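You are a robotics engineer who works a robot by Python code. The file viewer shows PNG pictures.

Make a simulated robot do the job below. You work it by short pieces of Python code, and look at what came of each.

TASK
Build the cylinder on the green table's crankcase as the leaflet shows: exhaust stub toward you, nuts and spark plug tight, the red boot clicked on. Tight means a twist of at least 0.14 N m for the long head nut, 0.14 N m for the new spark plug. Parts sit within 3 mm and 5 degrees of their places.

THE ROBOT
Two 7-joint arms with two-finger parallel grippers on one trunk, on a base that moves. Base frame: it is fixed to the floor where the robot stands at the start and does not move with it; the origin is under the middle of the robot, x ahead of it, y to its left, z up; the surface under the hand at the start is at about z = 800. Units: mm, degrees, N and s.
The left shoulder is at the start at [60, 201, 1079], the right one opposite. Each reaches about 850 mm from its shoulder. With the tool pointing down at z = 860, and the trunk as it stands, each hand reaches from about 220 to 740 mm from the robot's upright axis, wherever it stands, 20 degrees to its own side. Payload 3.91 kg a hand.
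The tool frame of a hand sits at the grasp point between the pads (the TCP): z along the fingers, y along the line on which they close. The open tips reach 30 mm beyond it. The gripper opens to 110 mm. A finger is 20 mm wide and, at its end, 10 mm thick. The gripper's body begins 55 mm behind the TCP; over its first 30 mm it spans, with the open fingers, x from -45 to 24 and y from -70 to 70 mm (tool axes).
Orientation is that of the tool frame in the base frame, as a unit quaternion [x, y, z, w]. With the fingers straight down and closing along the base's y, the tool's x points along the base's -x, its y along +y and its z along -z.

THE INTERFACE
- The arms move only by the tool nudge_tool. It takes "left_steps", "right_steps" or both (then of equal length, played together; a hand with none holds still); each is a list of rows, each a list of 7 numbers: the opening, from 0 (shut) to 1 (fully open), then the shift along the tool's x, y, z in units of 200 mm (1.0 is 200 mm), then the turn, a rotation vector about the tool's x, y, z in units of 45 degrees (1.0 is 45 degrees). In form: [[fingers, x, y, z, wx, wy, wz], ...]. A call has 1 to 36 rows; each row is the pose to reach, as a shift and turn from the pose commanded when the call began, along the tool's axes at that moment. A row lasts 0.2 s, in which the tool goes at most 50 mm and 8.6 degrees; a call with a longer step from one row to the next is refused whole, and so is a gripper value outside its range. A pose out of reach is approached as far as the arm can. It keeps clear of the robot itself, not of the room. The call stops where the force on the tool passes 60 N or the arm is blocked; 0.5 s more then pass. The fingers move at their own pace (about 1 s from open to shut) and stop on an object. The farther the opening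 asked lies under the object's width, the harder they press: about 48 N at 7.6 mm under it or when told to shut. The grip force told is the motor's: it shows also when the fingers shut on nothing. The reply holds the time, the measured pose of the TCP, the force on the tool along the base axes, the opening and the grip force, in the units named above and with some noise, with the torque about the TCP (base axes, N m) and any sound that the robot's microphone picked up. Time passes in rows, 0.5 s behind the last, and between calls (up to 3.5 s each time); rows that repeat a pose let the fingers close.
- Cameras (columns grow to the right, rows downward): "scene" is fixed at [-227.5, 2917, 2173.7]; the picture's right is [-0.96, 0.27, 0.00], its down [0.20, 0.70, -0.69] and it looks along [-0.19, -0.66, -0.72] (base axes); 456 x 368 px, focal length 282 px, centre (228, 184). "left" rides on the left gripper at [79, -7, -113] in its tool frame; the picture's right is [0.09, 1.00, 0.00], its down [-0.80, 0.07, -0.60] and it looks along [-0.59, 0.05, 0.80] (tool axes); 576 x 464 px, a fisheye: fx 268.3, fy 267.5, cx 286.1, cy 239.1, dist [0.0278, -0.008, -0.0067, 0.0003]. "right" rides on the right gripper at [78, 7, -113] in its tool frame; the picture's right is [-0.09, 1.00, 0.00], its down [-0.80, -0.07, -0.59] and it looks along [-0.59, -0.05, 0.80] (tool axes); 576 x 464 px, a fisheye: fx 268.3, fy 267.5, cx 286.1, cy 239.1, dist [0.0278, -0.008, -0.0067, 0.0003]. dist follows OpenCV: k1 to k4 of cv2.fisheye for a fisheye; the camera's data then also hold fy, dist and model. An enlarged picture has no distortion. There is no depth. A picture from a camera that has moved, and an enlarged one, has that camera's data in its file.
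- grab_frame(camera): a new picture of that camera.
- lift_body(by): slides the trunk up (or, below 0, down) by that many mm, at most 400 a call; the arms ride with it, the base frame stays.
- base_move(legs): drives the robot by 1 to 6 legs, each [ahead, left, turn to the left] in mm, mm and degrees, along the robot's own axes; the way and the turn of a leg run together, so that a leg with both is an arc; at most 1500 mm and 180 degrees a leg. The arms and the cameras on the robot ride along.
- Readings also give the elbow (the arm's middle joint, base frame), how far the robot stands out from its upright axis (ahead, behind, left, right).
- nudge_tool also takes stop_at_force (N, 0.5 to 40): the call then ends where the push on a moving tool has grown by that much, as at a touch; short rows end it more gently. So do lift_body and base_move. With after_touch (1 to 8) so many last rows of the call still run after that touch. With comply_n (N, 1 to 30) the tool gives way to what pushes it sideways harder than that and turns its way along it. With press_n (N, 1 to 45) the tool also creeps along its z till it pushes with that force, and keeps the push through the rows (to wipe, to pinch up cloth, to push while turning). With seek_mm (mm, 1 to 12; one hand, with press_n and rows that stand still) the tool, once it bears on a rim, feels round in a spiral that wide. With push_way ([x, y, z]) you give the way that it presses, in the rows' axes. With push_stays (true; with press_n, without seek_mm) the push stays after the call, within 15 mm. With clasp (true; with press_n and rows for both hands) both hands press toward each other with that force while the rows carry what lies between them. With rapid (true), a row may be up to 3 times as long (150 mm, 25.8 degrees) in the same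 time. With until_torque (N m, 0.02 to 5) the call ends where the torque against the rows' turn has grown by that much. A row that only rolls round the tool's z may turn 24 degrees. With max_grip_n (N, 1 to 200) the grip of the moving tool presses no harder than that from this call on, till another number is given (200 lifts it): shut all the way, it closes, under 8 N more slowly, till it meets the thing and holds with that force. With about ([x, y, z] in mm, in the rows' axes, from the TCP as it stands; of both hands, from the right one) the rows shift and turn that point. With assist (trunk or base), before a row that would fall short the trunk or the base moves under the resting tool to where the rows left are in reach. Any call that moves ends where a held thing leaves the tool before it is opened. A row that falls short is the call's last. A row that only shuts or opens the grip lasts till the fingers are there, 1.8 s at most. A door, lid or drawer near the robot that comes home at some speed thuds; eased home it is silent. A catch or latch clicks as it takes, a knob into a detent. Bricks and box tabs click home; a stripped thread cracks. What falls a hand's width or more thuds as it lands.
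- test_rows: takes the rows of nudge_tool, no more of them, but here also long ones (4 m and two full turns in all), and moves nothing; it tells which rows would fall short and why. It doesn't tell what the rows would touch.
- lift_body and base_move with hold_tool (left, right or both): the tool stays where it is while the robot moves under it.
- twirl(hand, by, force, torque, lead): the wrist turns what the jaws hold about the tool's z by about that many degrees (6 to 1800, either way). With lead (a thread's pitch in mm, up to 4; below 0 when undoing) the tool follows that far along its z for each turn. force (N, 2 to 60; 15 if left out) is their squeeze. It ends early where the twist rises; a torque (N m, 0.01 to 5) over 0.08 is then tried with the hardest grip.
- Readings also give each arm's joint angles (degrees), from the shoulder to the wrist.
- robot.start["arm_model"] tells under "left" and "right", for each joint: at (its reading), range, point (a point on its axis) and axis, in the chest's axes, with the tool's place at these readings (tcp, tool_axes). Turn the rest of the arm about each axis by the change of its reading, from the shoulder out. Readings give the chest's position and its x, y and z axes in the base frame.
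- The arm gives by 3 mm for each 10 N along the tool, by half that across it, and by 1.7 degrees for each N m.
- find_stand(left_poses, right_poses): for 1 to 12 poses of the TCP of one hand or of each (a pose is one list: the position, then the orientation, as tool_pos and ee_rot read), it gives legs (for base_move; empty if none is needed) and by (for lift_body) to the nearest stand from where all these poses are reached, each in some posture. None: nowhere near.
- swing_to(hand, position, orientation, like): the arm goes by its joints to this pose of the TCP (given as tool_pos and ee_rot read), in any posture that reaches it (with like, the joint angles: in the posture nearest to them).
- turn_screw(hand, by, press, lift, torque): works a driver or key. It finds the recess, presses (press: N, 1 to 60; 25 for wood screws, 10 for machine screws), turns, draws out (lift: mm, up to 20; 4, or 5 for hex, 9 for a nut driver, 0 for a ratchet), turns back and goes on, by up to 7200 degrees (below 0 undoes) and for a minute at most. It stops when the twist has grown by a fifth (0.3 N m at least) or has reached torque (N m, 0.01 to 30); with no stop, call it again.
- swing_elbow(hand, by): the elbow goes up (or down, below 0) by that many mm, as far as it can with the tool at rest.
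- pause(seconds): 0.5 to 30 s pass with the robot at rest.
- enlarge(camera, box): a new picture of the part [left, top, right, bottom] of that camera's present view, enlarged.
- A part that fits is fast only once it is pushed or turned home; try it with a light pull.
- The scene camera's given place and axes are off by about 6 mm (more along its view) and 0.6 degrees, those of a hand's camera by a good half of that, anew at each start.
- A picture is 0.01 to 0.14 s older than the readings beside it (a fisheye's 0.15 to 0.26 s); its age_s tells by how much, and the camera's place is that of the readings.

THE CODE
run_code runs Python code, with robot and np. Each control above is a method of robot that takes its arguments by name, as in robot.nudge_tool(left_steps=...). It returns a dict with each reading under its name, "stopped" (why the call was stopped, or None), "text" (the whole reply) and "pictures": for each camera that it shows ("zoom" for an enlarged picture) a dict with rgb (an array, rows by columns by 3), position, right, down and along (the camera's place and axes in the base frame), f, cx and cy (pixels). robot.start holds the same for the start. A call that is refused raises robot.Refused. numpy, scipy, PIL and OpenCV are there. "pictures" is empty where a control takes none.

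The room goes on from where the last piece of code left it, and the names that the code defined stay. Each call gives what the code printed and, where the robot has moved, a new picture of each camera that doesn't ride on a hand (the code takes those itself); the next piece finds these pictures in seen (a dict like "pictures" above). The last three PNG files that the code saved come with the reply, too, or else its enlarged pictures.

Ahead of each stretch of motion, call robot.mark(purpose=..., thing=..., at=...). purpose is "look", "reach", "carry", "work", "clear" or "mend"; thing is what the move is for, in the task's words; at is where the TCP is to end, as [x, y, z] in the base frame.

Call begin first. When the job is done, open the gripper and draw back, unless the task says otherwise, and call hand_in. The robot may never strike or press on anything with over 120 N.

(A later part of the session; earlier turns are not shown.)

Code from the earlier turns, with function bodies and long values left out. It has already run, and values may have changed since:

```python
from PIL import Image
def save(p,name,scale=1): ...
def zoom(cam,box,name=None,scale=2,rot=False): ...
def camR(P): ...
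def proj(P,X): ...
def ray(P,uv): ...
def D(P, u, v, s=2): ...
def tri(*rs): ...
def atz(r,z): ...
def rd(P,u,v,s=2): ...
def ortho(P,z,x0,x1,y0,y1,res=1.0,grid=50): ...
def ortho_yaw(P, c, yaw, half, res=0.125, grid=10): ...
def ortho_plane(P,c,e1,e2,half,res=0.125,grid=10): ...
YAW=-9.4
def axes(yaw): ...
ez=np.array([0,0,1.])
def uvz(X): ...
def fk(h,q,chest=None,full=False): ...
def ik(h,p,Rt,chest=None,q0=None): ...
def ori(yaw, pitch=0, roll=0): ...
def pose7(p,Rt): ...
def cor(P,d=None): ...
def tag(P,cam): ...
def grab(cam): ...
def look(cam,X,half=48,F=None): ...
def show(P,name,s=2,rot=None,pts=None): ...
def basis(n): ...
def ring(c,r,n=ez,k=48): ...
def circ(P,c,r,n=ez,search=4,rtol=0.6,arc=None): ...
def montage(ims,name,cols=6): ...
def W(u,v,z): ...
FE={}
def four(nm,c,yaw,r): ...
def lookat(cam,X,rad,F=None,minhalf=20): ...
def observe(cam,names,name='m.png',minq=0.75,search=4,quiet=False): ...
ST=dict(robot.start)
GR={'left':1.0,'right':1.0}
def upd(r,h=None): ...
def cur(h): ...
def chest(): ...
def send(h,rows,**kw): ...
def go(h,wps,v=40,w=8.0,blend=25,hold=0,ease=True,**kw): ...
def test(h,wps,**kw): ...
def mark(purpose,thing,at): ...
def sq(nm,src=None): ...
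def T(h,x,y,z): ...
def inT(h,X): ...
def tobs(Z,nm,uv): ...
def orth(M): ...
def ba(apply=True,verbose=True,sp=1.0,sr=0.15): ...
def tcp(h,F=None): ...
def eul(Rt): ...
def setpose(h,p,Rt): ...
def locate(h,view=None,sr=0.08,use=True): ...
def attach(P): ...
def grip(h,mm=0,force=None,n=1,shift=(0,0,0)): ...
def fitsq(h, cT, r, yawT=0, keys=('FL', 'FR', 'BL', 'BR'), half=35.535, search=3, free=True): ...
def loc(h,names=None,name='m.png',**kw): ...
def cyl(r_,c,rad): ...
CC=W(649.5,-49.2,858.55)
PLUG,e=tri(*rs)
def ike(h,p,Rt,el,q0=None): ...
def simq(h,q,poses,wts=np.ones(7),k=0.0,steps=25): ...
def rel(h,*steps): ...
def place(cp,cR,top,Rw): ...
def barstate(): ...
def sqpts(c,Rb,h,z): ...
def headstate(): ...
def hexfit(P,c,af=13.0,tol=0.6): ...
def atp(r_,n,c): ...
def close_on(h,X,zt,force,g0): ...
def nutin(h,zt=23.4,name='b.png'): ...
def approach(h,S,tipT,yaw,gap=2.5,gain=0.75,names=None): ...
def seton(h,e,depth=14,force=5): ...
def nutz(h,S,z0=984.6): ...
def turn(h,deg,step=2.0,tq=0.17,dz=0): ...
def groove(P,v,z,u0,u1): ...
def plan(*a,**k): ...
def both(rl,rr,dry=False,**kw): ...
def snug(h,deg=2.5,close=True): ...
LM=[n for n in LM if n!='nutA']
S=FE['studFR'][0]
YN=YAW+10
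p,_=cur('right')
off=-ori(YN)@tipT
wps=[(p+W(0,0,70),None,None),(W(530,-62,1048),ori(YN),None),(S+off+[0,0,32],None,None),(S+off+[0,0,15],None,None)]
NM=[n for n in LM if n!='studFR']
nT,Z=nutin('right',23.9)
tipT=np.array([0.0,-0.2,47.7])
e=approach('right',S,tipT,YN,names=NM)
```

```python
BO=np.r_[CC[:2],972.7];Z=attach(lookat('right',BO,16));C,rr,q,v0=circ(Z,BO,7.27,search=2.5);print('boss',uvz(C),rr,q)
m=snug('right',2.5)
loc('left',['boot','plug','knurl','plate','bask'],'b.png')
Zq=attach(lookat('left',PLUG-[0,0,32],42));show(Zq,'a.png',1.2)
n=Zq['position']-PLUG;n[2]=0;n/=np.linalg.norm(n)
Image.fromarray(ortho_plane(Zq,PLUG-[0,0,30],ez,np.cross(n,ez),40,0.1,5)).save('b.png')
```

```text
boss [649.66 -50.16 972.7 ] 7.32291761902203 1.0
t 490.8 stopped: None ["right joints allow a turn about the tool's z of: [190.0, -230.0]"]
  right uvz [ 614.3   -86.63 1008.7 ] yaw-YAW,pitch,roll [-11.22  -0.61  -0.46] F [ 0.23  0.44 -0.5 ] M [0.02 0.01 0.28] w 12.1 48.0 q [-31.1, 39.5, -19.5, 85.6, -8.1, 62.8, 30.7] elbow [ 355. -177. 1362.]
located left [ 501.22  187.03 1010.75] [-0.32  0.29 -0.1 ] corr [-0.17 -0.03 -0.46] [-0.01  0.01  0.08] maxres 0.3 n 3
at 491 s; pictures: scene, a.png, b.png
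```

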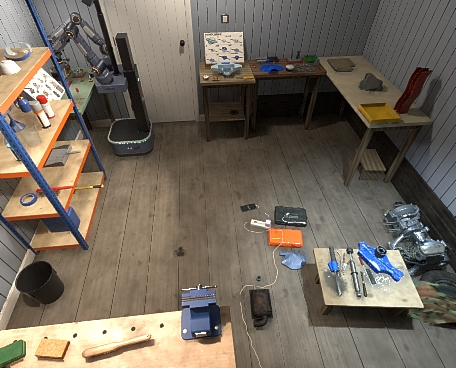

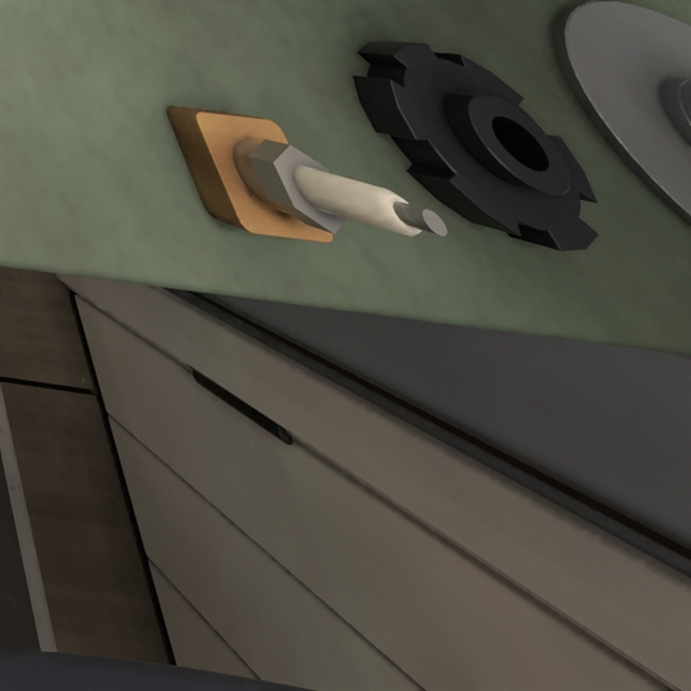

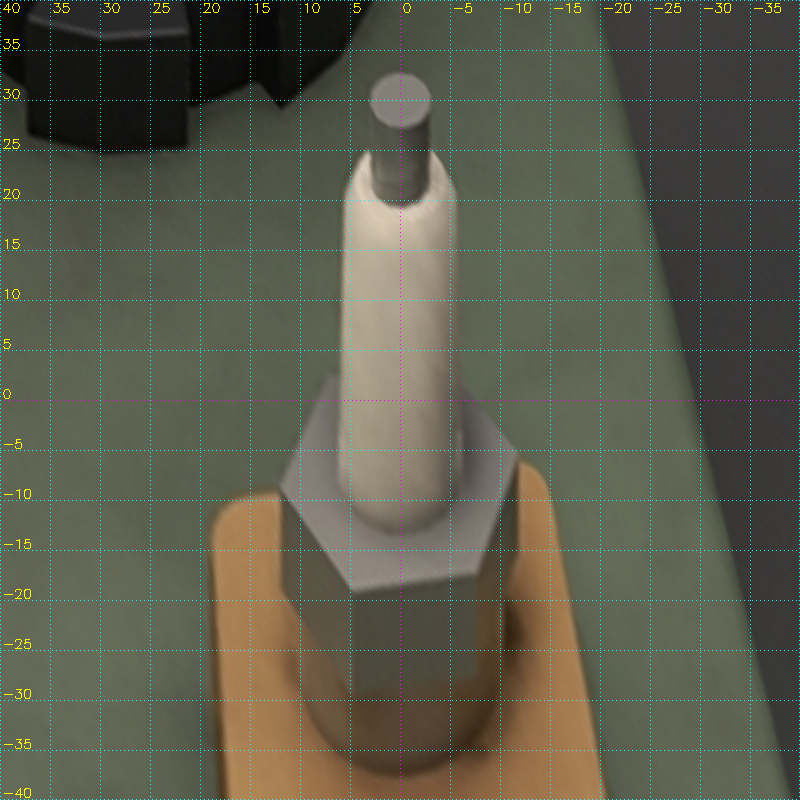

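```python
PH=PLUG-[0,0,37.3];a,af,v=hexfit(Zq,PH,21);print(a,af);yw=a+30 if a<0 else a-30;print(yw)
mark('clear','long head nut',S+[0,0,75])
r=send('right',[[0,0,0,0,0,0,-0.7/45],[24/110,0,0,0,0,0,-0.7/45]])
LM=[n for n in LM if n!='studFR'];FE['nFR']=[np.r_[FE['studFR'][0][:2],984.3],4.28];LM.append('nFR')
setpose('right',W(613.8,-84.7,1008.7),cur('right')[1]);p,_=cur('right')
wR=[(p+[0,0,50],None,None),(W(500,-88,1040),None,38),(PH+[0,0,140],ori(YAW+yw),40),(PH+[0,0,52],None,40)]
simq('right',ST['right_joint angles'],[(wR[2][0],wR[2][1]),(PH+[0,0,18],wR[2][1])],steps=10);test('right',wR)
mark('reach','spark plug',PH+[0,0,18])
r=go('right',wR,hold=3,v=36)
loc('right',['boot','plug','knurl','plate','bask'],'b.png');print(inT('right',PH))
Z=attach(lookat('right',PH,30));a,af,v=hexfit(Z,PH,21);print(a,af);show(Z,'a.png',1.0,pts=[PH+W(12.12*np.cos(t),12.12*np.sin(t),z) for t in np.radians(a+30+60*np.arange(6)) for z in(0,-10)]);
```

```text
-30.0 20.799999999999997
0.0
t 492.0 stopped: None ["right joints allow a turn about the tool's z of: [190.0, -230.0]"]
  right uvz [ 613.56  -85.23 1008.  ] yaw-YAW,pitch,roll [-10.77  -0.62  -0.46] F [0.07 0.21 0.4 ] M [ 0.02  0.02 -0.03] w 23.8 0.1 q [-31.0, 39.6, -19.4, 85.6, -8.1, 62.8, 30.2] elbow [ 352. -179. 1361.]
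[-48.  16. -20. 133. -18.  43.  43.] [ 234. -237. 1406.] min v -237.0
[-41.  43. -21. 137. -20.  12.  44.] [ 344. -135. 1362.] min v -237.0
12 rows: every row is in reach
t 495.5 stopped: None ["right joints allow a turn about the tool's z of: [210.0, -260.0]"]
  right uvz [388.44 -91.38 885.3 ] yaw-YAW,pitch,roll [-0.12  0.14 -0.33] F [-1.   -0.06  0.1 ] M [-0.   -0.03  0.02] w 41.1 0.1 q [-42.2, 34.7, -19.9, 136.7, -21.7, 20.3, 46.1] elbow [ 311. -164. 1384.]
located right [389.7  -90.68 885.41] [-0.02  0.   -0.43] corr [ 2.23  1.13 -0.19] [0.06 0.02 0.06] maxres 0.7 n 4
[ 0.1   0.32 52.08]
29.5 20.799999999999997
at 496 s; pictures: scene, b.png, a.png
```

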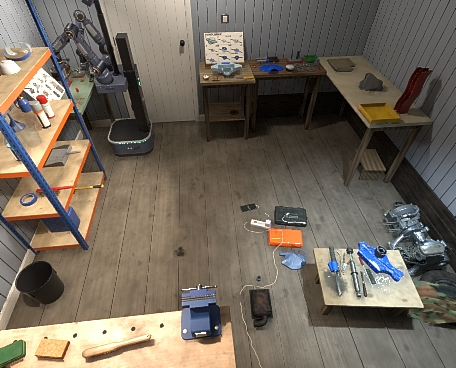

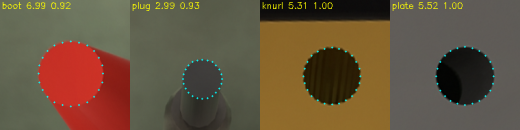

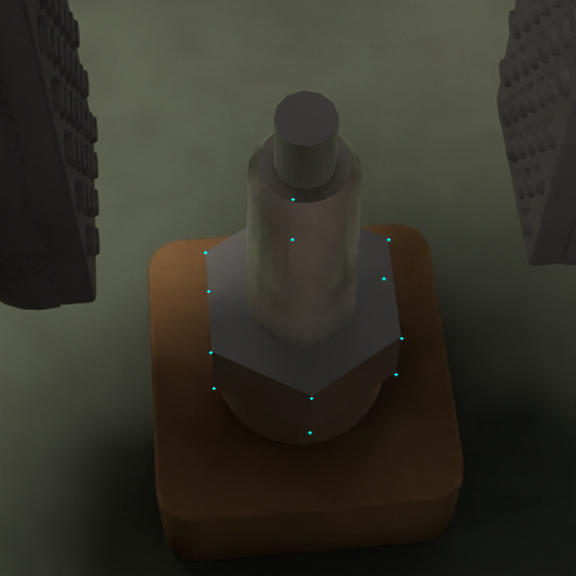

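```python
PH=PH+[0,0,0.3]
r=go('right',[(PH+[0,0,18.5],ori(YAW-0.3),32)],v=10,hold=2)
loc('right',['boot','plug','knurl','plate'],'b.png');print(inT('right',PH))
if np.linalg.norm(inT('right',PH)-[0,0,18])<4:
    r=close_on('right',PH,18,30,32)
    loc('right',['boot','knurl','plate'],'b.png');print(inT('right',PH))
def plugin(zt):
    h='right';Rt=cur(h)[1];Z=attach(lookat(h,T(h,0,0,15),36));C,rr,q,v=circ(Z,T(h,0,0,zt-37),3.0,-Rt[:,2],search=3);t=inT(h,C);print('plug top in tool',t,rr,q)
    show(Z,'a.png',1.3,pts=[T(h,t[0]+12.05*np.cos(a),t[1]+12.05*np.sin(a),zt+z) for a in np.radians(60*np.arange(6)) for z in(0,10)]+list(ring(T(h,t[0],t[1],zt+35),7,Rt[:,2],12))+list(ring(T(h,t[0],t[1],zt+20),10,Rt[:,2],12)));return t
t=plugin(inT('right',PH)[2])
```

```text
t 497.2 stopped: None ["right joints allow a turn about the tool's z of: [220.0, -270.0]"]
  right uvz [387.36 -89.74 851.7 ] yaw-YAW,pitch,roll [-0.23 -0.23 -0.02] F [-0.13 -0.43  0.1 ] M [ 0.02  0.02 -0.01] w 32.8 0.1 q [-40.6, 42.7, -20.6, 136.8, -22.1, 11.7, 46.5] elbow [ 345. -134. 1363.]
located right [388.15 -90.25 851.7 ] [-0.08 -0.23 -0.03] corr [1.45 0.67 0.07] [ 0.07  0.02 -0.05] maxres 0.3 n 2
[-1.53 -0.49 18.06]
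t 498.5 stopped: None ["right joints allow a turn about the tool's z of: [220.0, -270.0]"]
  right uvz [390.43 -91.76 852.4 ] yaw-YAW,pitch,roll [-0.47  0.08  0.35] F [ 0.9  -0.56  1.9 ] M [-0.04 -0.02 -0.01] w 19.7 27.3 q [-40.2, 42.3, -20.7, 136.8, -22.1, 11.6, 46.3] elbow [ 342. -142. 1364.]
located right [389.95 -92.61 852.29] [-0.23  0.14  0.14] corr [ 1.63 -0.47 -1.45] [-0.21 -0.    0.19] maxres 0.4 n 2
[ 0.4   1.82 18.66]
plug top in tool [  0.76  -0.06 -18.34] 2.99862938666132 0.875
at 499 s; pictures: scene, b.png, a.png
```

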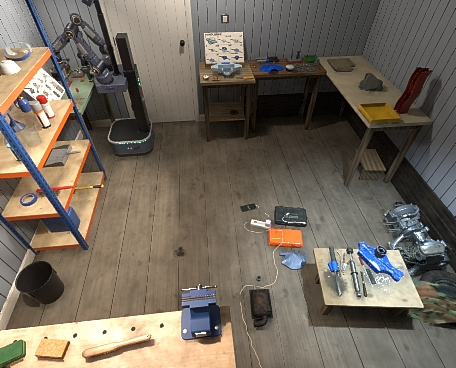

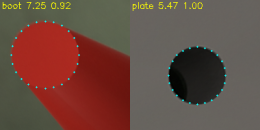

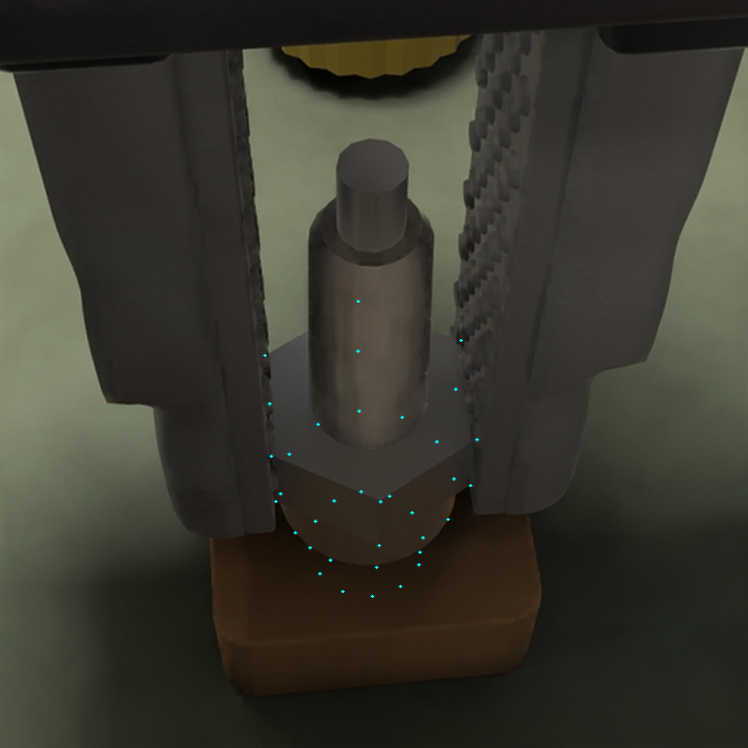

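```python
BO=W(649.6,-50.0,972.7);mark('carry','spark plug',BO+[0,0,44])
r=send('right',rel('right',*[([0,0,z],0) for z in(2,6,12,20,30,36,38)]))
t=plugin(18.66)
```

```text
t 500.3 stopped: None ["right joints allow a turn about the tool's z of: [210.0, -260.0]"]
  right uvz [390.76 -91.91 890.1 ] yaw-YAW,pitch,roll [-0.47  0.08  0.35] F [-0.81 -0.03 -0.2 ] M [ 0.   -0.02 -0.01] w 19.7 27.7 q [-41.4, 32.9, -19.6, 136.9, -21.1, 21.0, 45.2] elbow [ 309. -175. 1388.]
plug top in tool [  0.65  -0.02 -18.34] 2.9799901883229083 0.9444444444444444
at 500 s; pictures: scene, a.png
```

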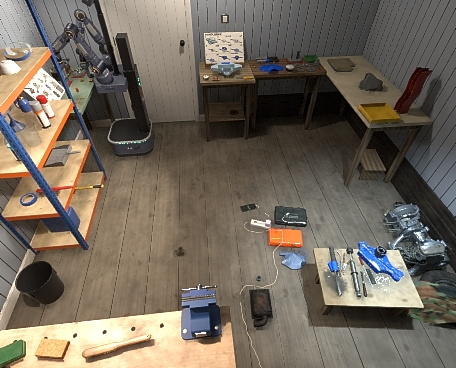

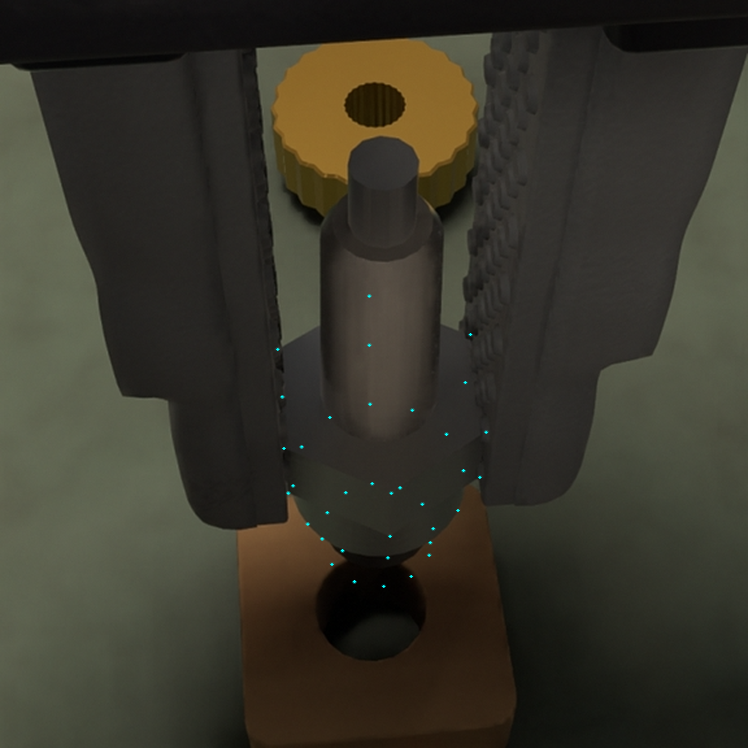

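```python
tipT=np.array([0.55,0,51.0]);YN=YAW+5;off=-ori(YN)@tipT;p,_=cur('right')
wps=[(W(545,-62,1058),ori(YN),None),(BO+off+[0,0,36],None,None),(BO+off+[0,0,17],None,None)]
r=go('right',wps,v=36,blend=30,hold=3)
loc('right',LM,'b.png');e=BO-T('right',*tipT);print('err',uvz(e))
Z=attach(lookat('right',BO,18));C,rr,q,v0=circ(Z,BO,7.27,search=2.5,arc=(100,260));print('boss',uvz(C),rr,q)
C,rr,q,v0=circ(Z,BO,13.3,search=2.5,arc=(70,290));print('boss outer',uvz(C),rr,q)
t=plugin(18.66)
```

```text
t 503.4 stopped: None ["right joints allow a turn about the tool's z of: [190.0, -210.0]"]
  right uvz [ 651.48  -50.37 1042.5 ] yaw-YAW,pitch,roll [ 4.81 -0.11 -0.  ] F [-0.23  0.16 -0.6 ] M [-0.02 -0.01  0.03] w 19.7 27.4 q [-28.1, 44.1, -11.4, 71.5, -11.5, 72.1, 18.9] elbow [ 378. -168. 1343.]
located right [ 651.03  -49.5  1041.72] [ 4.95 -0.06 -0.01] corr [ 1.06  1.12 -0.5 ] [ 0.03 -0.01  0.01] maxres 0.3 n 3
err [ -0.84  -0.44 -18.02]
boss [649.76 -50.1  972.7 ] 7.317579405825175 1.0
boss outer [649.46 -50.1  972.7 ] 13.042498040092733 0.8194444444444444
plug top in tool [  0.63  -0.01 -18.34] 2.978289873814928 0.8611111111111112
at 503 s; pictures: scene, b.png, a.png
```

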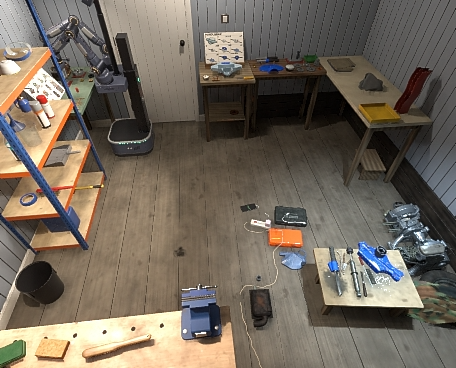

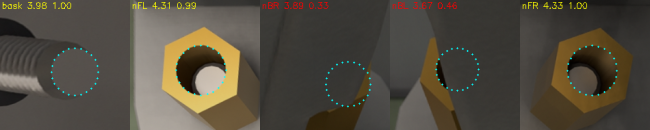

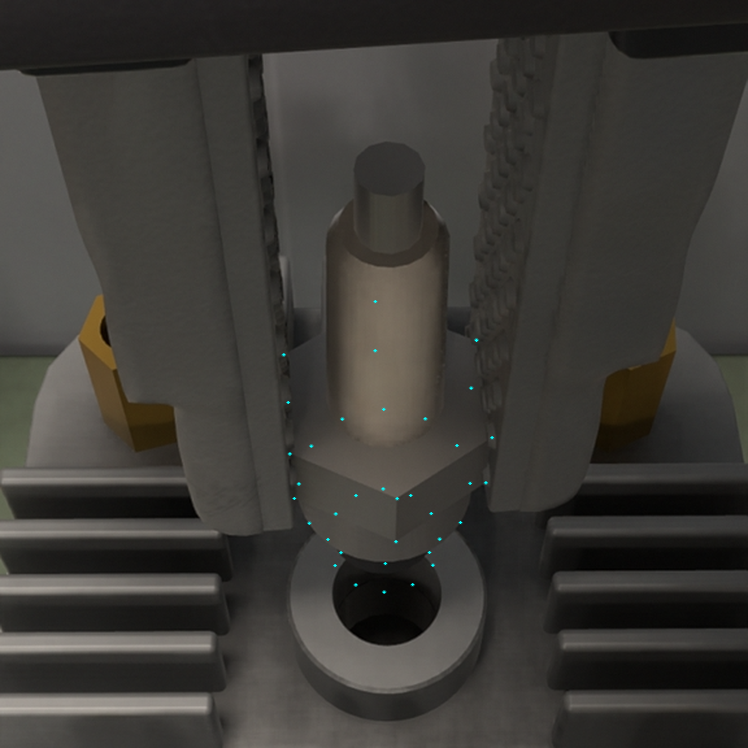

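```python
BO=W(649.7,-50.1,972.7);tipT=np.array([0.3,0,51.0]);NM=['bask','nFL','nFR','boot','knurl']
e=approach('right',BO,tipT,YN,gap=4,names=NM)
if np.linalg.norm(e[:2])<2.5 and -7<e[2]<-1.5:
    r=seton('right',e,depth=13);loc('right',NM,'b.png');print(uvz(BO-T('right',*tipT)));t=plugin(18.66)
```

```text
t 505.1 stopped: None ["right joints allow a turn about the tool's z of: [190.0, -210.0]"]
  right uvz [ 650.05  -49.09 1025.  ] yaw-YAW,pitch,roll [ 4.81 -0.11 -0.12] F [ 0.64 -0.2  -0.2 ] M [0.02 0.01 0.01] w 19.7 28.0 q [-27.7, 45.1, -11.4, 73.0, -11.5, 69.6, 19.2] elbow [ 383. -169. 1339.]
located right [ 650.47  -48.17 1025.42] [ 4.96 -0.08 -0.01] corr [ 1.08  0.71 -1.63] [ 0.02 -0.03  0.04] maxres 0.2 n 3
error [-0.4  -1.89 -1.72]
t 507.2 stopped: stopped in row 8 (right hand): the force on the tool changed by as much as was asked; the commanded pose now lies on the row's line, as far along as the tool got ["right joints allow a turn about the tool's z of: [190.0, -210.0]", "stopped in row 8 (right hand): the force on the tool changed by as much as was asked; the commanded pose now lies on the row's line, as far along as the tool got"]
  right uvz [ 650.31  -50.67 1019.8 ] yaw-YAW,pitch,roll [ 4.81 -0.    0.  ] F [ 0.57 -0.41 -0.9 ] M [ 0.01 -0.05  0.05] w 19.7 27.6 q [-27.5, 45.0, -11.5, 73.9, -11.6, 68.6, 19.0] elbow [ 382. -171. 1341.]
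located right [ 650.04  -50.67 1020.61] [ 4.96 -0.07  0.06] corr [ 1.49  1.87 -0.16] [-0.04 -0.02  0.06] maxres 0.3 n 3
[0.02 0.56 3.09]
plug top in tool [  0.7   -0.03 -18.34] 2.9802939629709115 0.8333333333333334
at 507 s; pictures: scene, b.png, a.png
```

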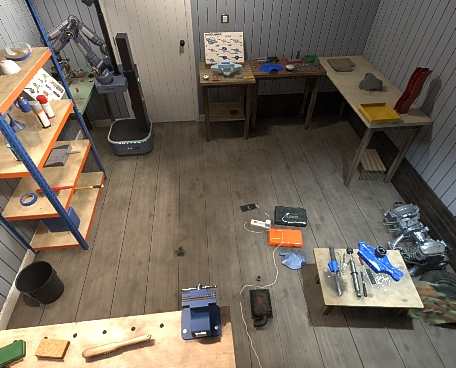

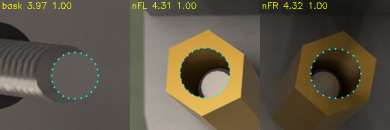

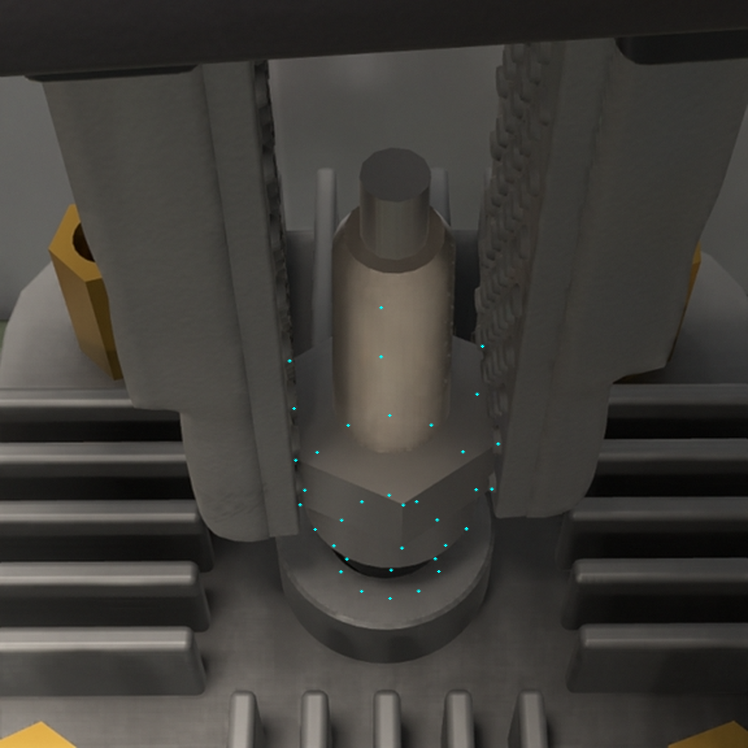

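```python
d=W(0,0.6,0)
r=send('right',rel('right',(d,0),(d+[0,0,-0.3],0),*[(d+[0,0,-z],0) for z in np.arange(1,10,0.9)]),stop_at_force=6)
loc('right',NM,'b.png');print(uvz(BO-T('right',*tipT)));t=plugin(18.66)
```

```text
t 510.4 stopped: stopped in row 12 (right hand): the force on the tool changed by as much as was asked; the commanded pose now lies on the row's line, as far along as the tool got ["right joints allow a turn about the tool's z of: [190.0, -210.0]", "stopped in row 12 (right hand): the force on the tool changed by as much as was asked; the commanded pose now lies on the row's line, as far along as the tool got"]
  right uvz [ 650.11  -50.7  1015.6 ] yaw-YAW,pitch,roll [ 4.81  0.   -0.11] F [ 0.61  1.22 -0.1 ] M [-0.01 -0.08  0.  ] w 19.7 27.7 q [-27.3, 45.4, -11.5, 74.2, -11.6, 67.8, 19.1] elbow [ 382. -169. 1341.]
located right [ 650.31  -50.06 1015.46] [ 4.96  0.06 -0.  ] corr [1.28 1.26 0.18] [-0.   -0.    0.02] maxres 0.2 n 3
[-0.37 -0.01  8.24]
plug top in tool [  0.79   0.08 -18.34] 2.9569328486019444 0.8611111111111112
at 510 s; pictures: scene, b.png, a.png
```

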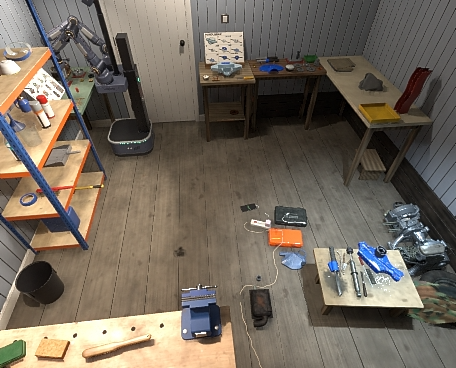

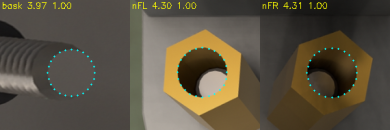

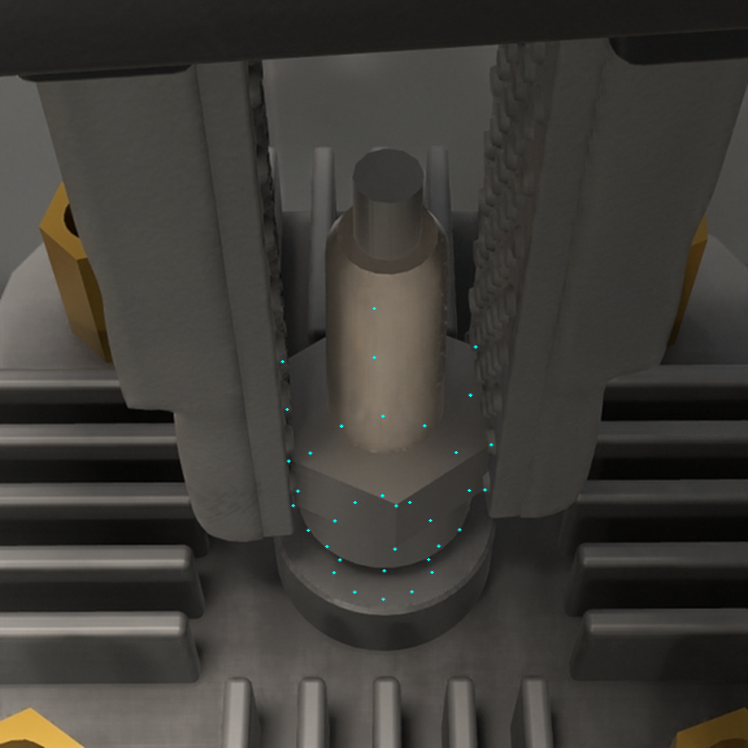

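```python
mark('work','spark plug',BO+[0,0,38])
r=upd(robot.twirl(hand='right',by=1800,force=25,torque=0.22,lead=1.25),'right');GR['right']=ST['right_grip_width']/110
loc('right',LM,'b.png')
Z=attach(lookat('right',BO+[0,0,28],40));C,rr,q,v=circ(Z,BO+[0,0,57],3.0,search=4);Y,e=tri(ray(Z,proj(Z,C)[0]),(BO,ez));print('plug top',uvz(Y),e,rr,q,hexfit(Z,Y-[0,0,37],21)[:2])
show(Z,'a.png',1.3,pts=ring(BO,10,k=16));
```

```text
t 573.4 stopped: the twist at the wrist rose to the torque asked for ['fingers rolled: 1433.0', 'strokes: 11', 'stopped: the twist at the wrist rose to the torque asked for']
  right uvz [ 647.41  -50.94 1010.6 ] yaw-YAW,pitch,roll [ 5.5   0.02 -0.46] F [ 0.31 -0.05  0.3 ] M [-0.02 -0.02 -0.03] w 31.7 0.0 q [-26.1, 45.5, -9.3, 74.9, -13.8, 67.5, 20.0] elbow [ 387. -175. 1334.]
located right [ 648.74  -50.75 1010.1 ] [ 5.61 -0.13 -0.51] corr [ 2.08  1.2  -0.86] [ 0.04 -0.02 -0.01] maxres 0.2 n 3
plug top [ 649.7   -50.05 1028.6 ] [0.05, 0.05] 2.937517556254162 0.7777777777777778 (np.float64(-24.5), np.float64(20.799999999999997))
at 573 s; pictures: scene, b.png, a.png
```

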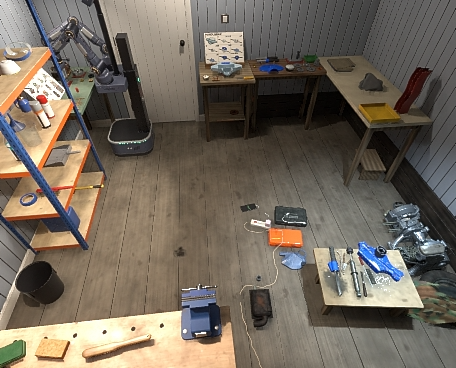

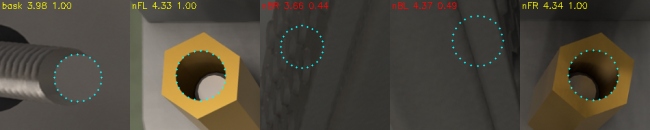

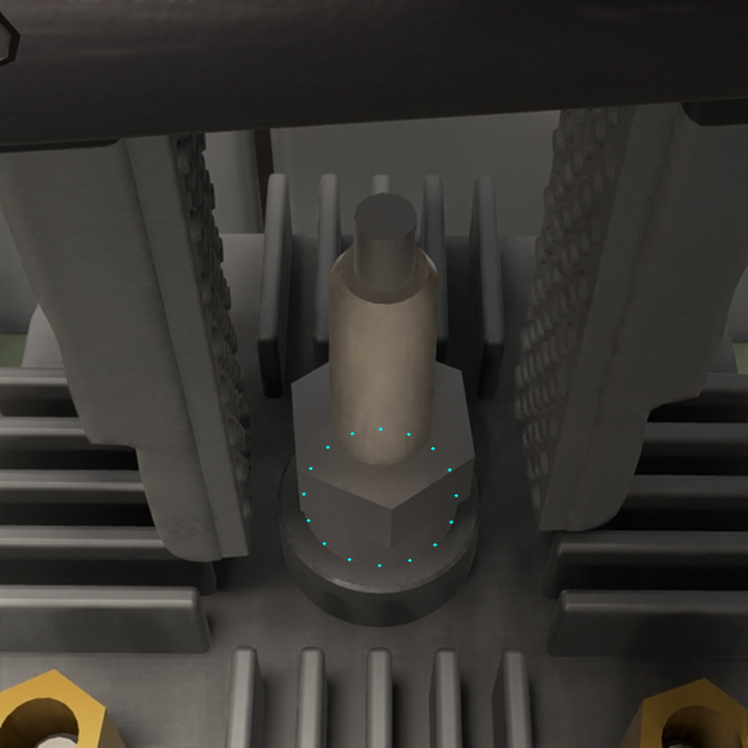

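```python
s=[float(x) for x in cur('right')[1].T@W(0.8,0.7,0)/200]
r=send('right',[[0]+s+[0,0,a/45] for a in(0,0,0.7,1.4,2.0,2.5,2.5)],max_grip_n=200)
```

```text
t 574.8 stopped: None ["right joints allow a turn about the tool's z of: [190.0, -220.0]"]
  right uvz [ 648.32  -51.5  1010.  ] yaw-YAW,pitch,roll [ 4.24 -0.09 -0.58] F [-2.45 -1.72  1.9 ] M [0.07 0.16 0.62] w 19.4 47.8 q [-26.4, 45.7, -9.6, 74.8, -13.6, 67.4, 21.3] elbow [ 387. -173. 1338.]
at 575 s; pictures: scene
```

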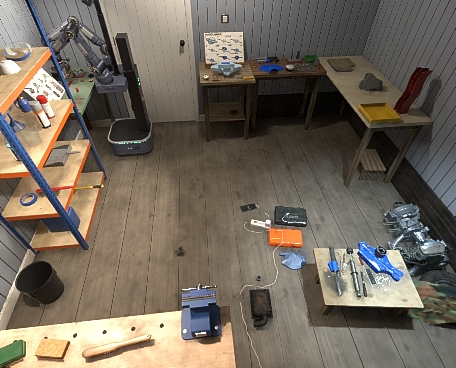

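```python
mark('clear','spark plug',W(520,-210,1150))
r=send('right',[[0,0,0,0,0,0,-1.3/45],[36/110,0,0,0,0,0,-1.3/45]])
loc('left',['boot','knurl','plate','bask'],'b.png');BT=FE['boot'][0];p,_=cur('right')
wR=[(p+[0,0,85],None,36),(W(520,-210,1150),ori(YAW+50,15),80)]
wL=[(BT+[0,0,100],ori(YAW+5),42),(BT+[0,0,45],None,42)]
mark('reach','red boot',BT)
r=both(plan('left',wL,v=18),plan('right',wR,v=32,hold=1))
loc('left',['boot','knurl','plate','bask'],'b.png');print(inT('left',BT))
loc('right',LM,'b.png')
Zq=attach(lookat('right',BT-[0,0,22],34));n=Zq['position']-BT;n[2]=0;n/=np.linalg.norm(n)
Image.fromarray(ortho_plane(Zq,BT-[0,0,22],ez,np.cross(n,ez),40,0.15,5)).save('b.png')
Z=attach(lookat('right',BO,80));show(Z,'a.png',1.2);
```

```text
t 575.8 stopped: None ["right joints allow a turn about the tool's z of: [190.0, -210.0]"]
  right uvz [ 649.57  -51.09 1009.2 ] yaw-YAW,pitch,roll [ 4.24 -0.2  -0.58] F [-0.03 -1.02  0.2 ] M [-0.    0.01  0.02] w 35.6 0.0 q [-26.3, 45.9, -9.6, 74.6, -13.6, 67.5, 21.3] elbow [ 385. -172. 1336.]
located left [ 501.47  187.1  1010.75] [-0.33  0.32 -0.09] corr [ 0.17 -0.03 -0.57] [ 0.01 -0.01  0.07] maxres 0.3 n 2
t 579.5 stopped: None ["left joints allow a turn about the tool's z of: [250.0, -210.0]", "right joints allow a turn about the tool's z of: [210.0, -130.0]"]
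  left uvz [468.99 124.37 887.8 ] yaw-YAW,pitch,roll [ 5.04 -0.13  0.34] F [ 0.03 -0.81 -0.1 ] M [-0.01  0.01  0.03] w 40.4 0.0 q [-30.3, 37.1, -16.7, 122.5, -19.7, 29.0, 39.1] elbow [ 342.  206. 1366.]
  right uvz [ 519.53 -211.59 1150.5 ] yaw-YAW,pitch,roll [49.99 15.09  0.06] F [-0.54 -0.39 -0.3 ] M [0.01 0.   0.01] w 80.9 0.1 q [-12.2, 1.7, -5.7, 100.0, -9.7, 69.8, -42.3] elbow [ 181. -307. 1396.]
located left [468.96 123.39 887.79] [ 5.04 -0.16  0.16] corr [-0.43 -0.55  0.38] [-0.01  0.   -0.01] maxres 0.0 n 2
[-1.36  0.14 45.44]
located right [ 519.97 -210.44 1150.09] [50.01 15.12  0.03] corr [2.14 0.8  0.41] [ 0.02 -0.06  0.01] maxres 0.3 n 5
at 580 s; pictures: scene, b.png, a.png
```

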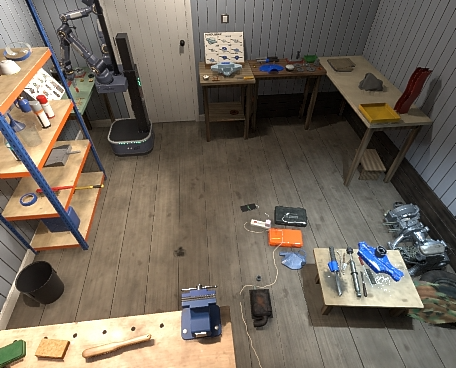

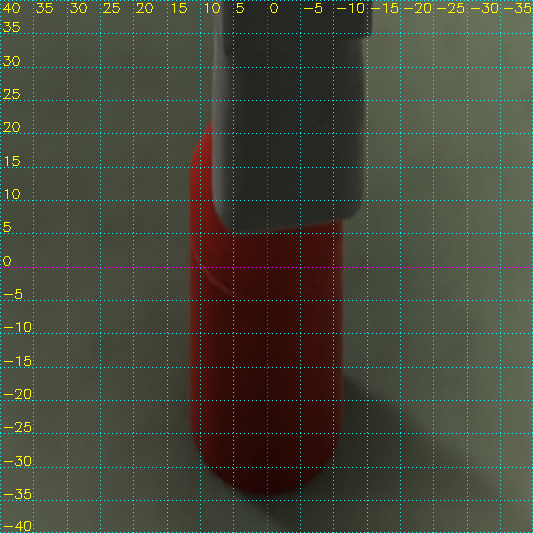

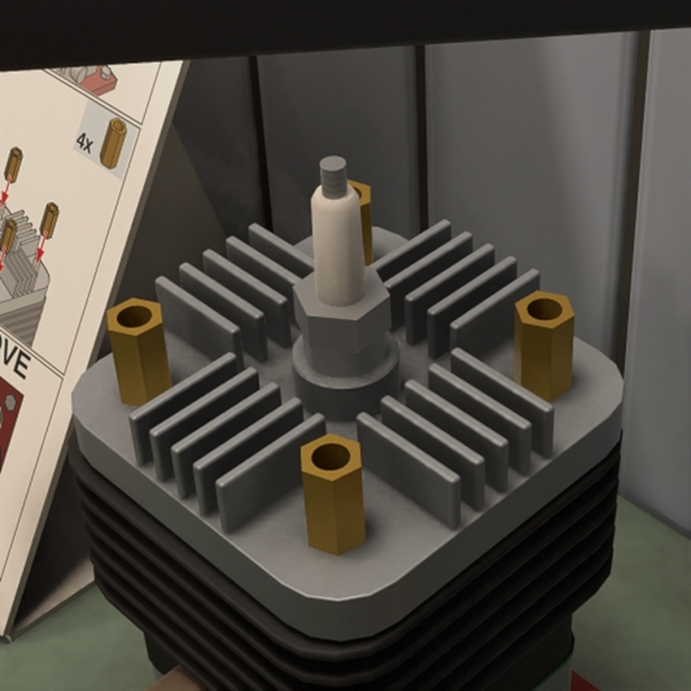

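```python
r=go('left',[(BT+[0,0,0.5],ori(YAW+5),36)],v=12,hold=2)
loc('left',['boot','knurl','plate','bask'],'b.png');print(inT('left',BT))
def bootin(zt,name='a.png'):
    h='left';Rt=cur(h)[1];Z=attach(lookat(h,T(h,0,0,25),34));C,rr,q,v=circ(Z,T(h,0,0,zt),7.0,-Rt[:,2],search=3);t=inT(h,C);print('boot top in tool',t,rr,q)
    show(Z,name,1.2,pts=list(ring(T(h,t[0],t[1],zt+43.8),11.5,Rt[:,2],20))+list(ring(C,7,Rt[:,2],12)));return t
if np.linalg.norm(inT('left',BT))<4:
    r=close_on('left',BT,0,40,36)
    loc('left',['knurl','plate','bask'],'b.png');print(inT('left',BT));t=bootin(0.3)
```

```text
t 581.2 stopped: None ["left joints allow a turn about the tool's z of: [250.0, -210.0]"]
  left uvz [470.95 121.65 842.5 ] yaw-YAW,pitch,roll [ 5.04  0.01 -0.34] F [ 0.15  0.33 -0.5 ] M [-0.    0.01  0.01] w 37.4 0.0 q [-28.1, 45.3, -17.3, 122.1, -20.3, 20.3, 39.5] elbow [ 379.  187. 1341.]
located left [471.95 123.22 841.83] [ 5.1   0.1  -0.21] corr [-0.23  0.55 -0.09] [-0. -0. -0.] maxres 0.0 n 1
[ 1.73  0.7  -0.52]
t 582.5 stopped: None ["left joints allow a turn about the tool's z of: [250.0, -210.0]"]
  left uvz [470.55 124.12 843.9 ] yaw-YAW,pitch,roll [ 5.04 -0.22 -0.12] F [-0.36  0.35  2.4 ] M [ 0.01 -0.01 -0.02] w 21.8 36.8 q [-28.2, 45.1, -17.4, 122.3, -20.3, 20.5, 39.5] elbow [ 381.  185. 1341.]
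Traceback (most recent call last):
  File "code119", line 9, in <module>
    loc('left',['knurl','plate','bask'],'b.png');print(inT('left',BT));t=bootin(0.3)
    ~~~^^^^^^^^^^^^^^^^^^^^^^^^^^^^^^^^^^^^^^^^^
  File "code26", line 4, in loc
    observe(h,[n for n in (names or LM) if n not in('headFL','headBL')],name,quiet=True);return locate(h,**kw)
                                                                                                ~~~~~~^^^^^^^^
  File "code20", line 5, in locate
    ob=[o for o in OBS if o['view']==(view or VIEW[0])];assert ob[0]['cam']==h
                                                               ~~^^^
IndexError: list index out of range
at 583 s; pictures: scene, b.png
```

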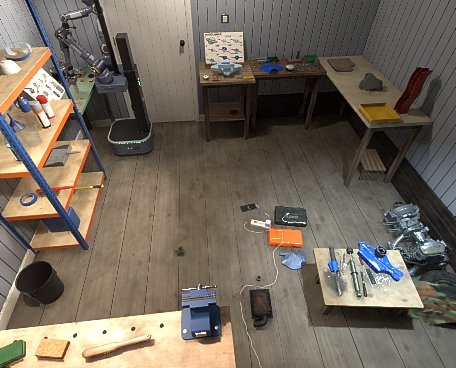

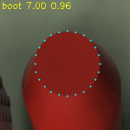

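```python
t=bootin(0.5)
```

```text
boot top in tool [0.17 0.01 0.5 ] 6.995376494564451 0.9305555555555556
at 583 s; pictures: a.png
```

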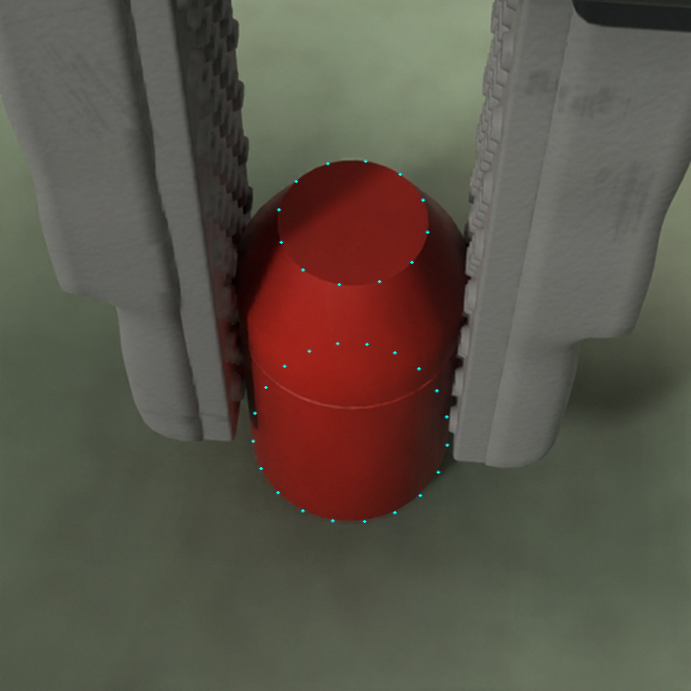

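```python
LM=[n for n in LM if n!='boot'];PT=np.r_[BO[:2],1028.8];tipT=np.array([0.15,0,44.3]);YN=YAW+5;off=-ori(YN)@tipT
setpose('left',W(470.4,123.9,842.8),cur('left')[1]);p,_=cur('left')
mark('carry','red boot',PT+[0,0,10])
wps=[(p+[0,0,80],None,None),(W(565,40,1098),ori(YN),None),(PT+off+[0,0,30],None,None),(PT+off+[0,0,13],None,None)]
r=go('left',wps,v=36,blend=30,hold=3)
NM=['bask','nFL','nFR','nBL','nBR','knurl'];loc('left',NM,'b.png');e=PT-T('left',*tipT);print('err',uvz(e))
if np.linalg.norm(e[:2])<6:
    e=approach('left',PT,tipT,YN,gap=1.5,names=NM);t=bootin(0.5)
```

```text
t 586.0 stopped: None ["left joints allow a turn about the tool's z of: [230.0, -150.0]"]
  left uvz [ 646.72  -50.45 1086.2 ] yaw-YAW,pitch,roll [ 5.16  0.35 -0.1 ] F [ 0.44 -0.23  0.5 ] M [-0.02  0.03 -0.04] w 21.8 36.5 q [-37.7, 54.0, -8.9, 52.6, -9.9, 84.2, 38.6] elbow [ 385.  121. 1324.]
located left [ 647.65  -49.66 1086.64] [ 5.12  0.33 -0.19] corr [-0.34 -0.3  -0.59] [-0.02 -0.    0.02] maxres 0.2 n 4
err [  1.93  -0.31 -13.54]
t 587.5 stopped: None ["left joints allow a turn about the tool's z of: [230.0, -150.0]"]
  left uvz [ 650.77  -51.61 1075.9 ] yaw-YAW,pitch,roll [ 4.81 -0.    0.11] F [-0.35 -0.36 -0.6 ] M [-0.03 -0.01  0.  ] w 21.8 37.1 q [-37.3, 55.0, -8.8, 52.7, -9.9, 83.4, 38.2] elbow [ 387.  120. 1319.]
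located left [ 649.93  -50.56 1075.09] [ 4.74 -0.   -0.04] corr [-1.48  0.23 -0.39] [-0.08  0.12 -0.02] maxres 0.6 n 4
error [-0.09  0.5  -1.99]
boot top in tool [0.12 0.   0.5 ] 6.982521112884982 0.9166666666666666
at 588 s; pictures: scene, b.png, a.png
```

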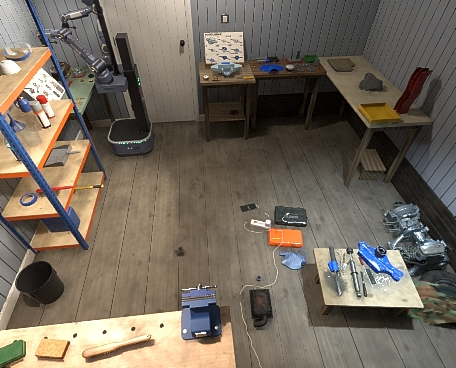

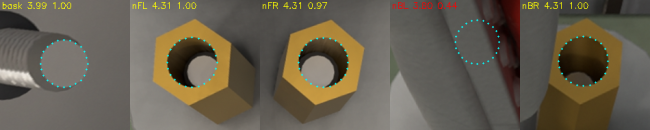

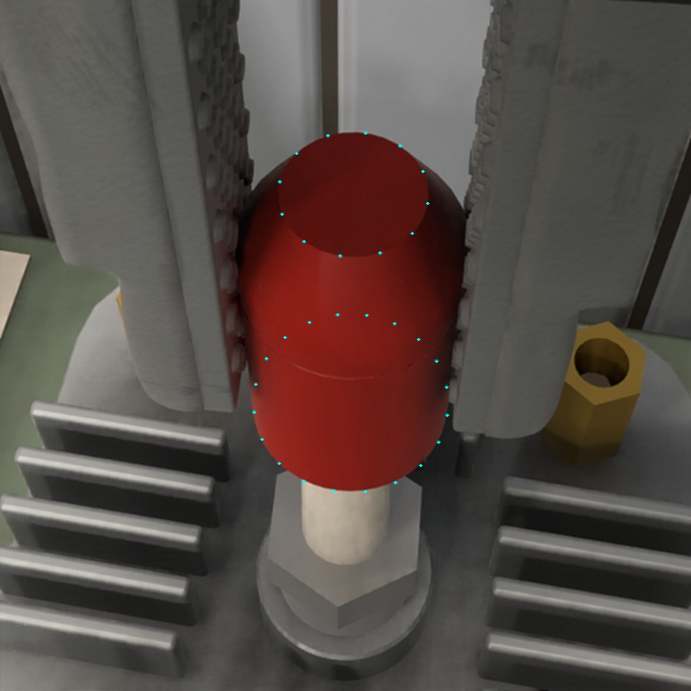

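```python
mark('work','red boot',PT+[0,0,10])
d=np.r_[e[:2],0]
r=send('left',rel('left',*[(d+[0,0,-z],0) for z in np.arange(1,42,2.0)]),stop_at_force=8)
loc('left',NM,'b.png');print(uvz(PT-T('left',*tipT)));t=bootin(0.5)
```

```text
t 591.9 stopped: stopped in row 20 (left hand): the force on the tool changed by as much as was asked; the commanded pose now lies on the row's line, as far along as the tool got ["left joints allow a turn about the tool's z of: [230.0, -150.0]", 'heard: snap', "stopped in row 20 (left hand): the force on the tool changed by as much as was asked; the commanded pose now lies on the row's line, as far along as the tool got"]
  left uvz [ 649.86  -50.44 1045.3 ] yaw-YAW,pitch,roll [ 4.81 -0.    0.  ] F [ 0.51 -0.63 -0.4 ] M [-0.08 -0.03  0.01] w 21.8 36.5 q [-36.6, 55.9, -8.9, 56.6, -9.9, 78.5, 38.4] elbow [ 392.  122. 1312.]
located left [ 650.07  -50.07 1044.85] [ 4.81 -0.06 -0.12] corr [-0.41  0.06 -0.54] [-0.02 -0.01  0.03] maxres 0.1 n 3
[-0.18  0.08 28.25]
boot top in tool [0.12 0.01 0.5 ] 6.98613958854252 0.9166666666666666
at 592 s; pictures: scene, b.png, a.png
```

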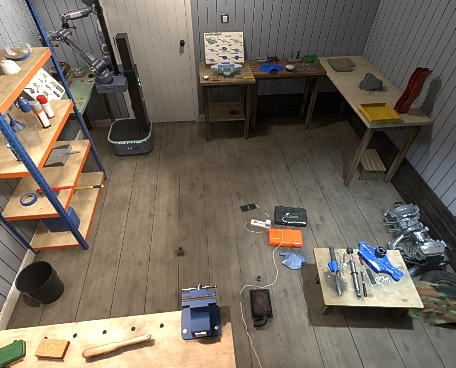

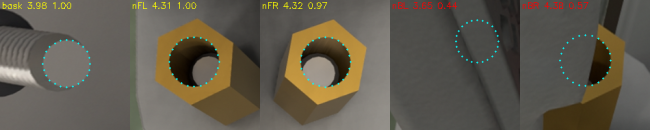

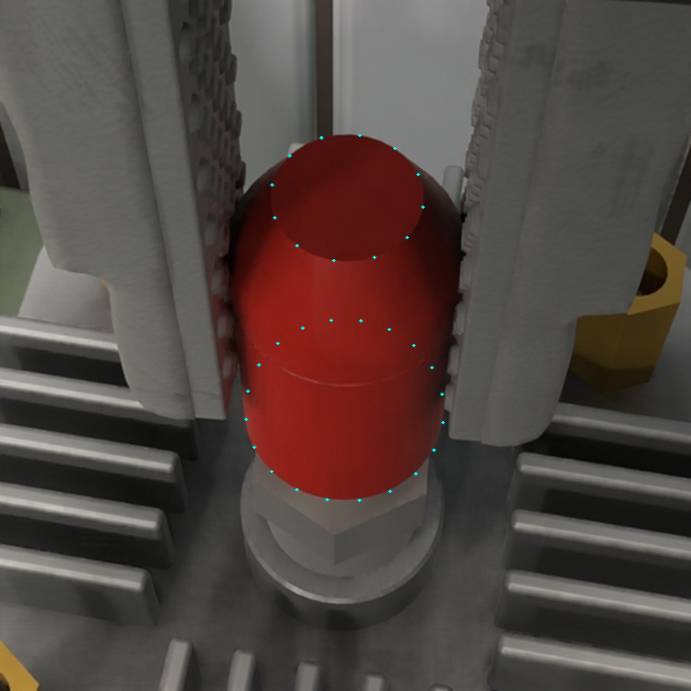

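```python
r=send('left',rel('left',*[([0,0,z],0) for z in np.arange(0.25,2.6,0.25)]),stop_at_force=3)
loc('left',NM,'b.png');print(uvz(PT-T('left',*tipT)))
```

```text
t 593.6 stopped: stopped in row 6 (left hand): the force on the tool changed by as much as was asked; the commanded pose now lies on the row's line, as far along as the tool got ["left joints allow a turn about the tool's z of: [230.0, -150.0]", "stopped in row 6 (left hand): the force on the tool changed by as much as was asked; the commanded pose now lies on the row's line, as far along as the tool got"]
  left uvz [ 649.65  -50.37 1045.3 ] yaw-YAW,pitch,roll [ 4.81  0.12 -0.11] F [ 3.21 -0.38 -0.7 ] M [-0.07 -0.09  0.  ] w 21.8 36.7 q [-36.7, 55.7, -8.9, 57.0, -10.0, 78.1, 38.5] elbow [ 391.  120. 1315.]
located left [ 649.84  -50.06 1044.88] [ 4.81  0.16 -0.15] corr [ 0.49  0.57 -1.29] [-0.02 -0.03  0.06] maxres 0.2 n 3
[-0.12  0.08 28.22]
at 594 s; pictures: scene, b.png
```

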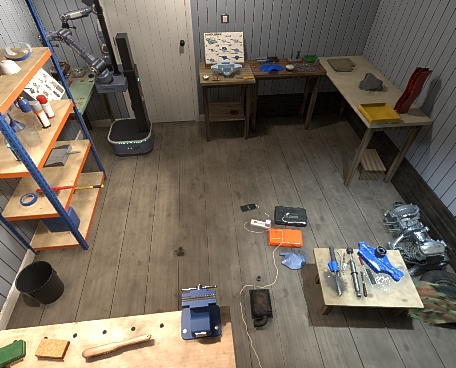

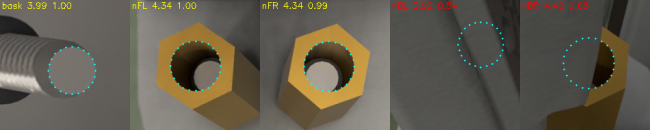

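```python
mark('clear','red boot',W(510,130,1160))
r=grip('left',42)
p,_=cur('left')
r=go('left',[(p+[0,0,60],None,50),(W(510,130,1160),ori(YAW-35,12),110)],hold=1)
loc('left',NM+['plate'],'b.png');loc('right',NM+['plate'],'b.png')
rs=[]
for h in('left','right'):
    Z=attach(lookat(h,PT+[0,0,15.5],15));C,rr,q,v=circ(Z,PT+[0,0,15.5],7.0,search=3);rs.append(ray(Z,proj(Z,C)[0]));print(rr,q)
X,e=tri(*rs);print('boot top',uvz(X),e)
Image.fromarray(np.hstack([show(attach(lookat(h,W(640,-50,935),135)),None,1.2) for h in('left','right')])).save('a.png')
Image.fromarray(np.hstack([show(grab(h),None,1.2) for h in('left','right')])).save('b.png')
Z=zoom('scene',[20,40,130,130],'c.png')
```

```text
t 594.5 stopped: None ["left joints allow a turn about the tool's z of: [230.0, -150.0]"]
  left uvz [ 648.75  -50.42 1045.1 ] yaw-YAW,pitch,roll [ 4.81  0.12 -0.11] F [-0.15  0.28  0.4 ] M [0.01 0.01 0.01] w 42.2 0.0 q [-36.7, 55.6, -8.9, 57.0, -10.0, 78.2, 38.5] elbow [ 392.  118. 1314.]
t 596.8 stopped: None ["left joints allow a turn about the tool's z of: [170.0, -180.0]"]
  left uvz [ 509.56  129.06 1163.  ] yaw-YAW,pitch,roll [-35.    11.83  -0.13] F [-0.05 -0.92  0.5 ] M [-0.    0.01  0.04] w 109.7 0.0 q [-30.5, 7.1, -4.4, 99.2, -16.2, 71.3, -5.9] elbow [ 205.  304. 1402.]
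located left [ 510.54  128.29 1161.07] [-34.96  11.91  -0.1 ] corr [ 1.59 -0.91 -1.71] [ 0.01 -0.07  0.15] maxres 0.5 n 6
located right [ 520.02 -210.04 1150.1 ] [50.   15.11  0.05] corr [2.06 0.87 0.35] [ 0.03 -0.05  0.01] maxres 0.3 n 5
7.211941496284108 0.4166666666666667
7.0501604429363525 0.9305555555555556
boot top [ 649.42  -49.7  1043.43] [1.03, 1.03]
at 597 s; pictures: scene, a.png, b.png, c.png
```

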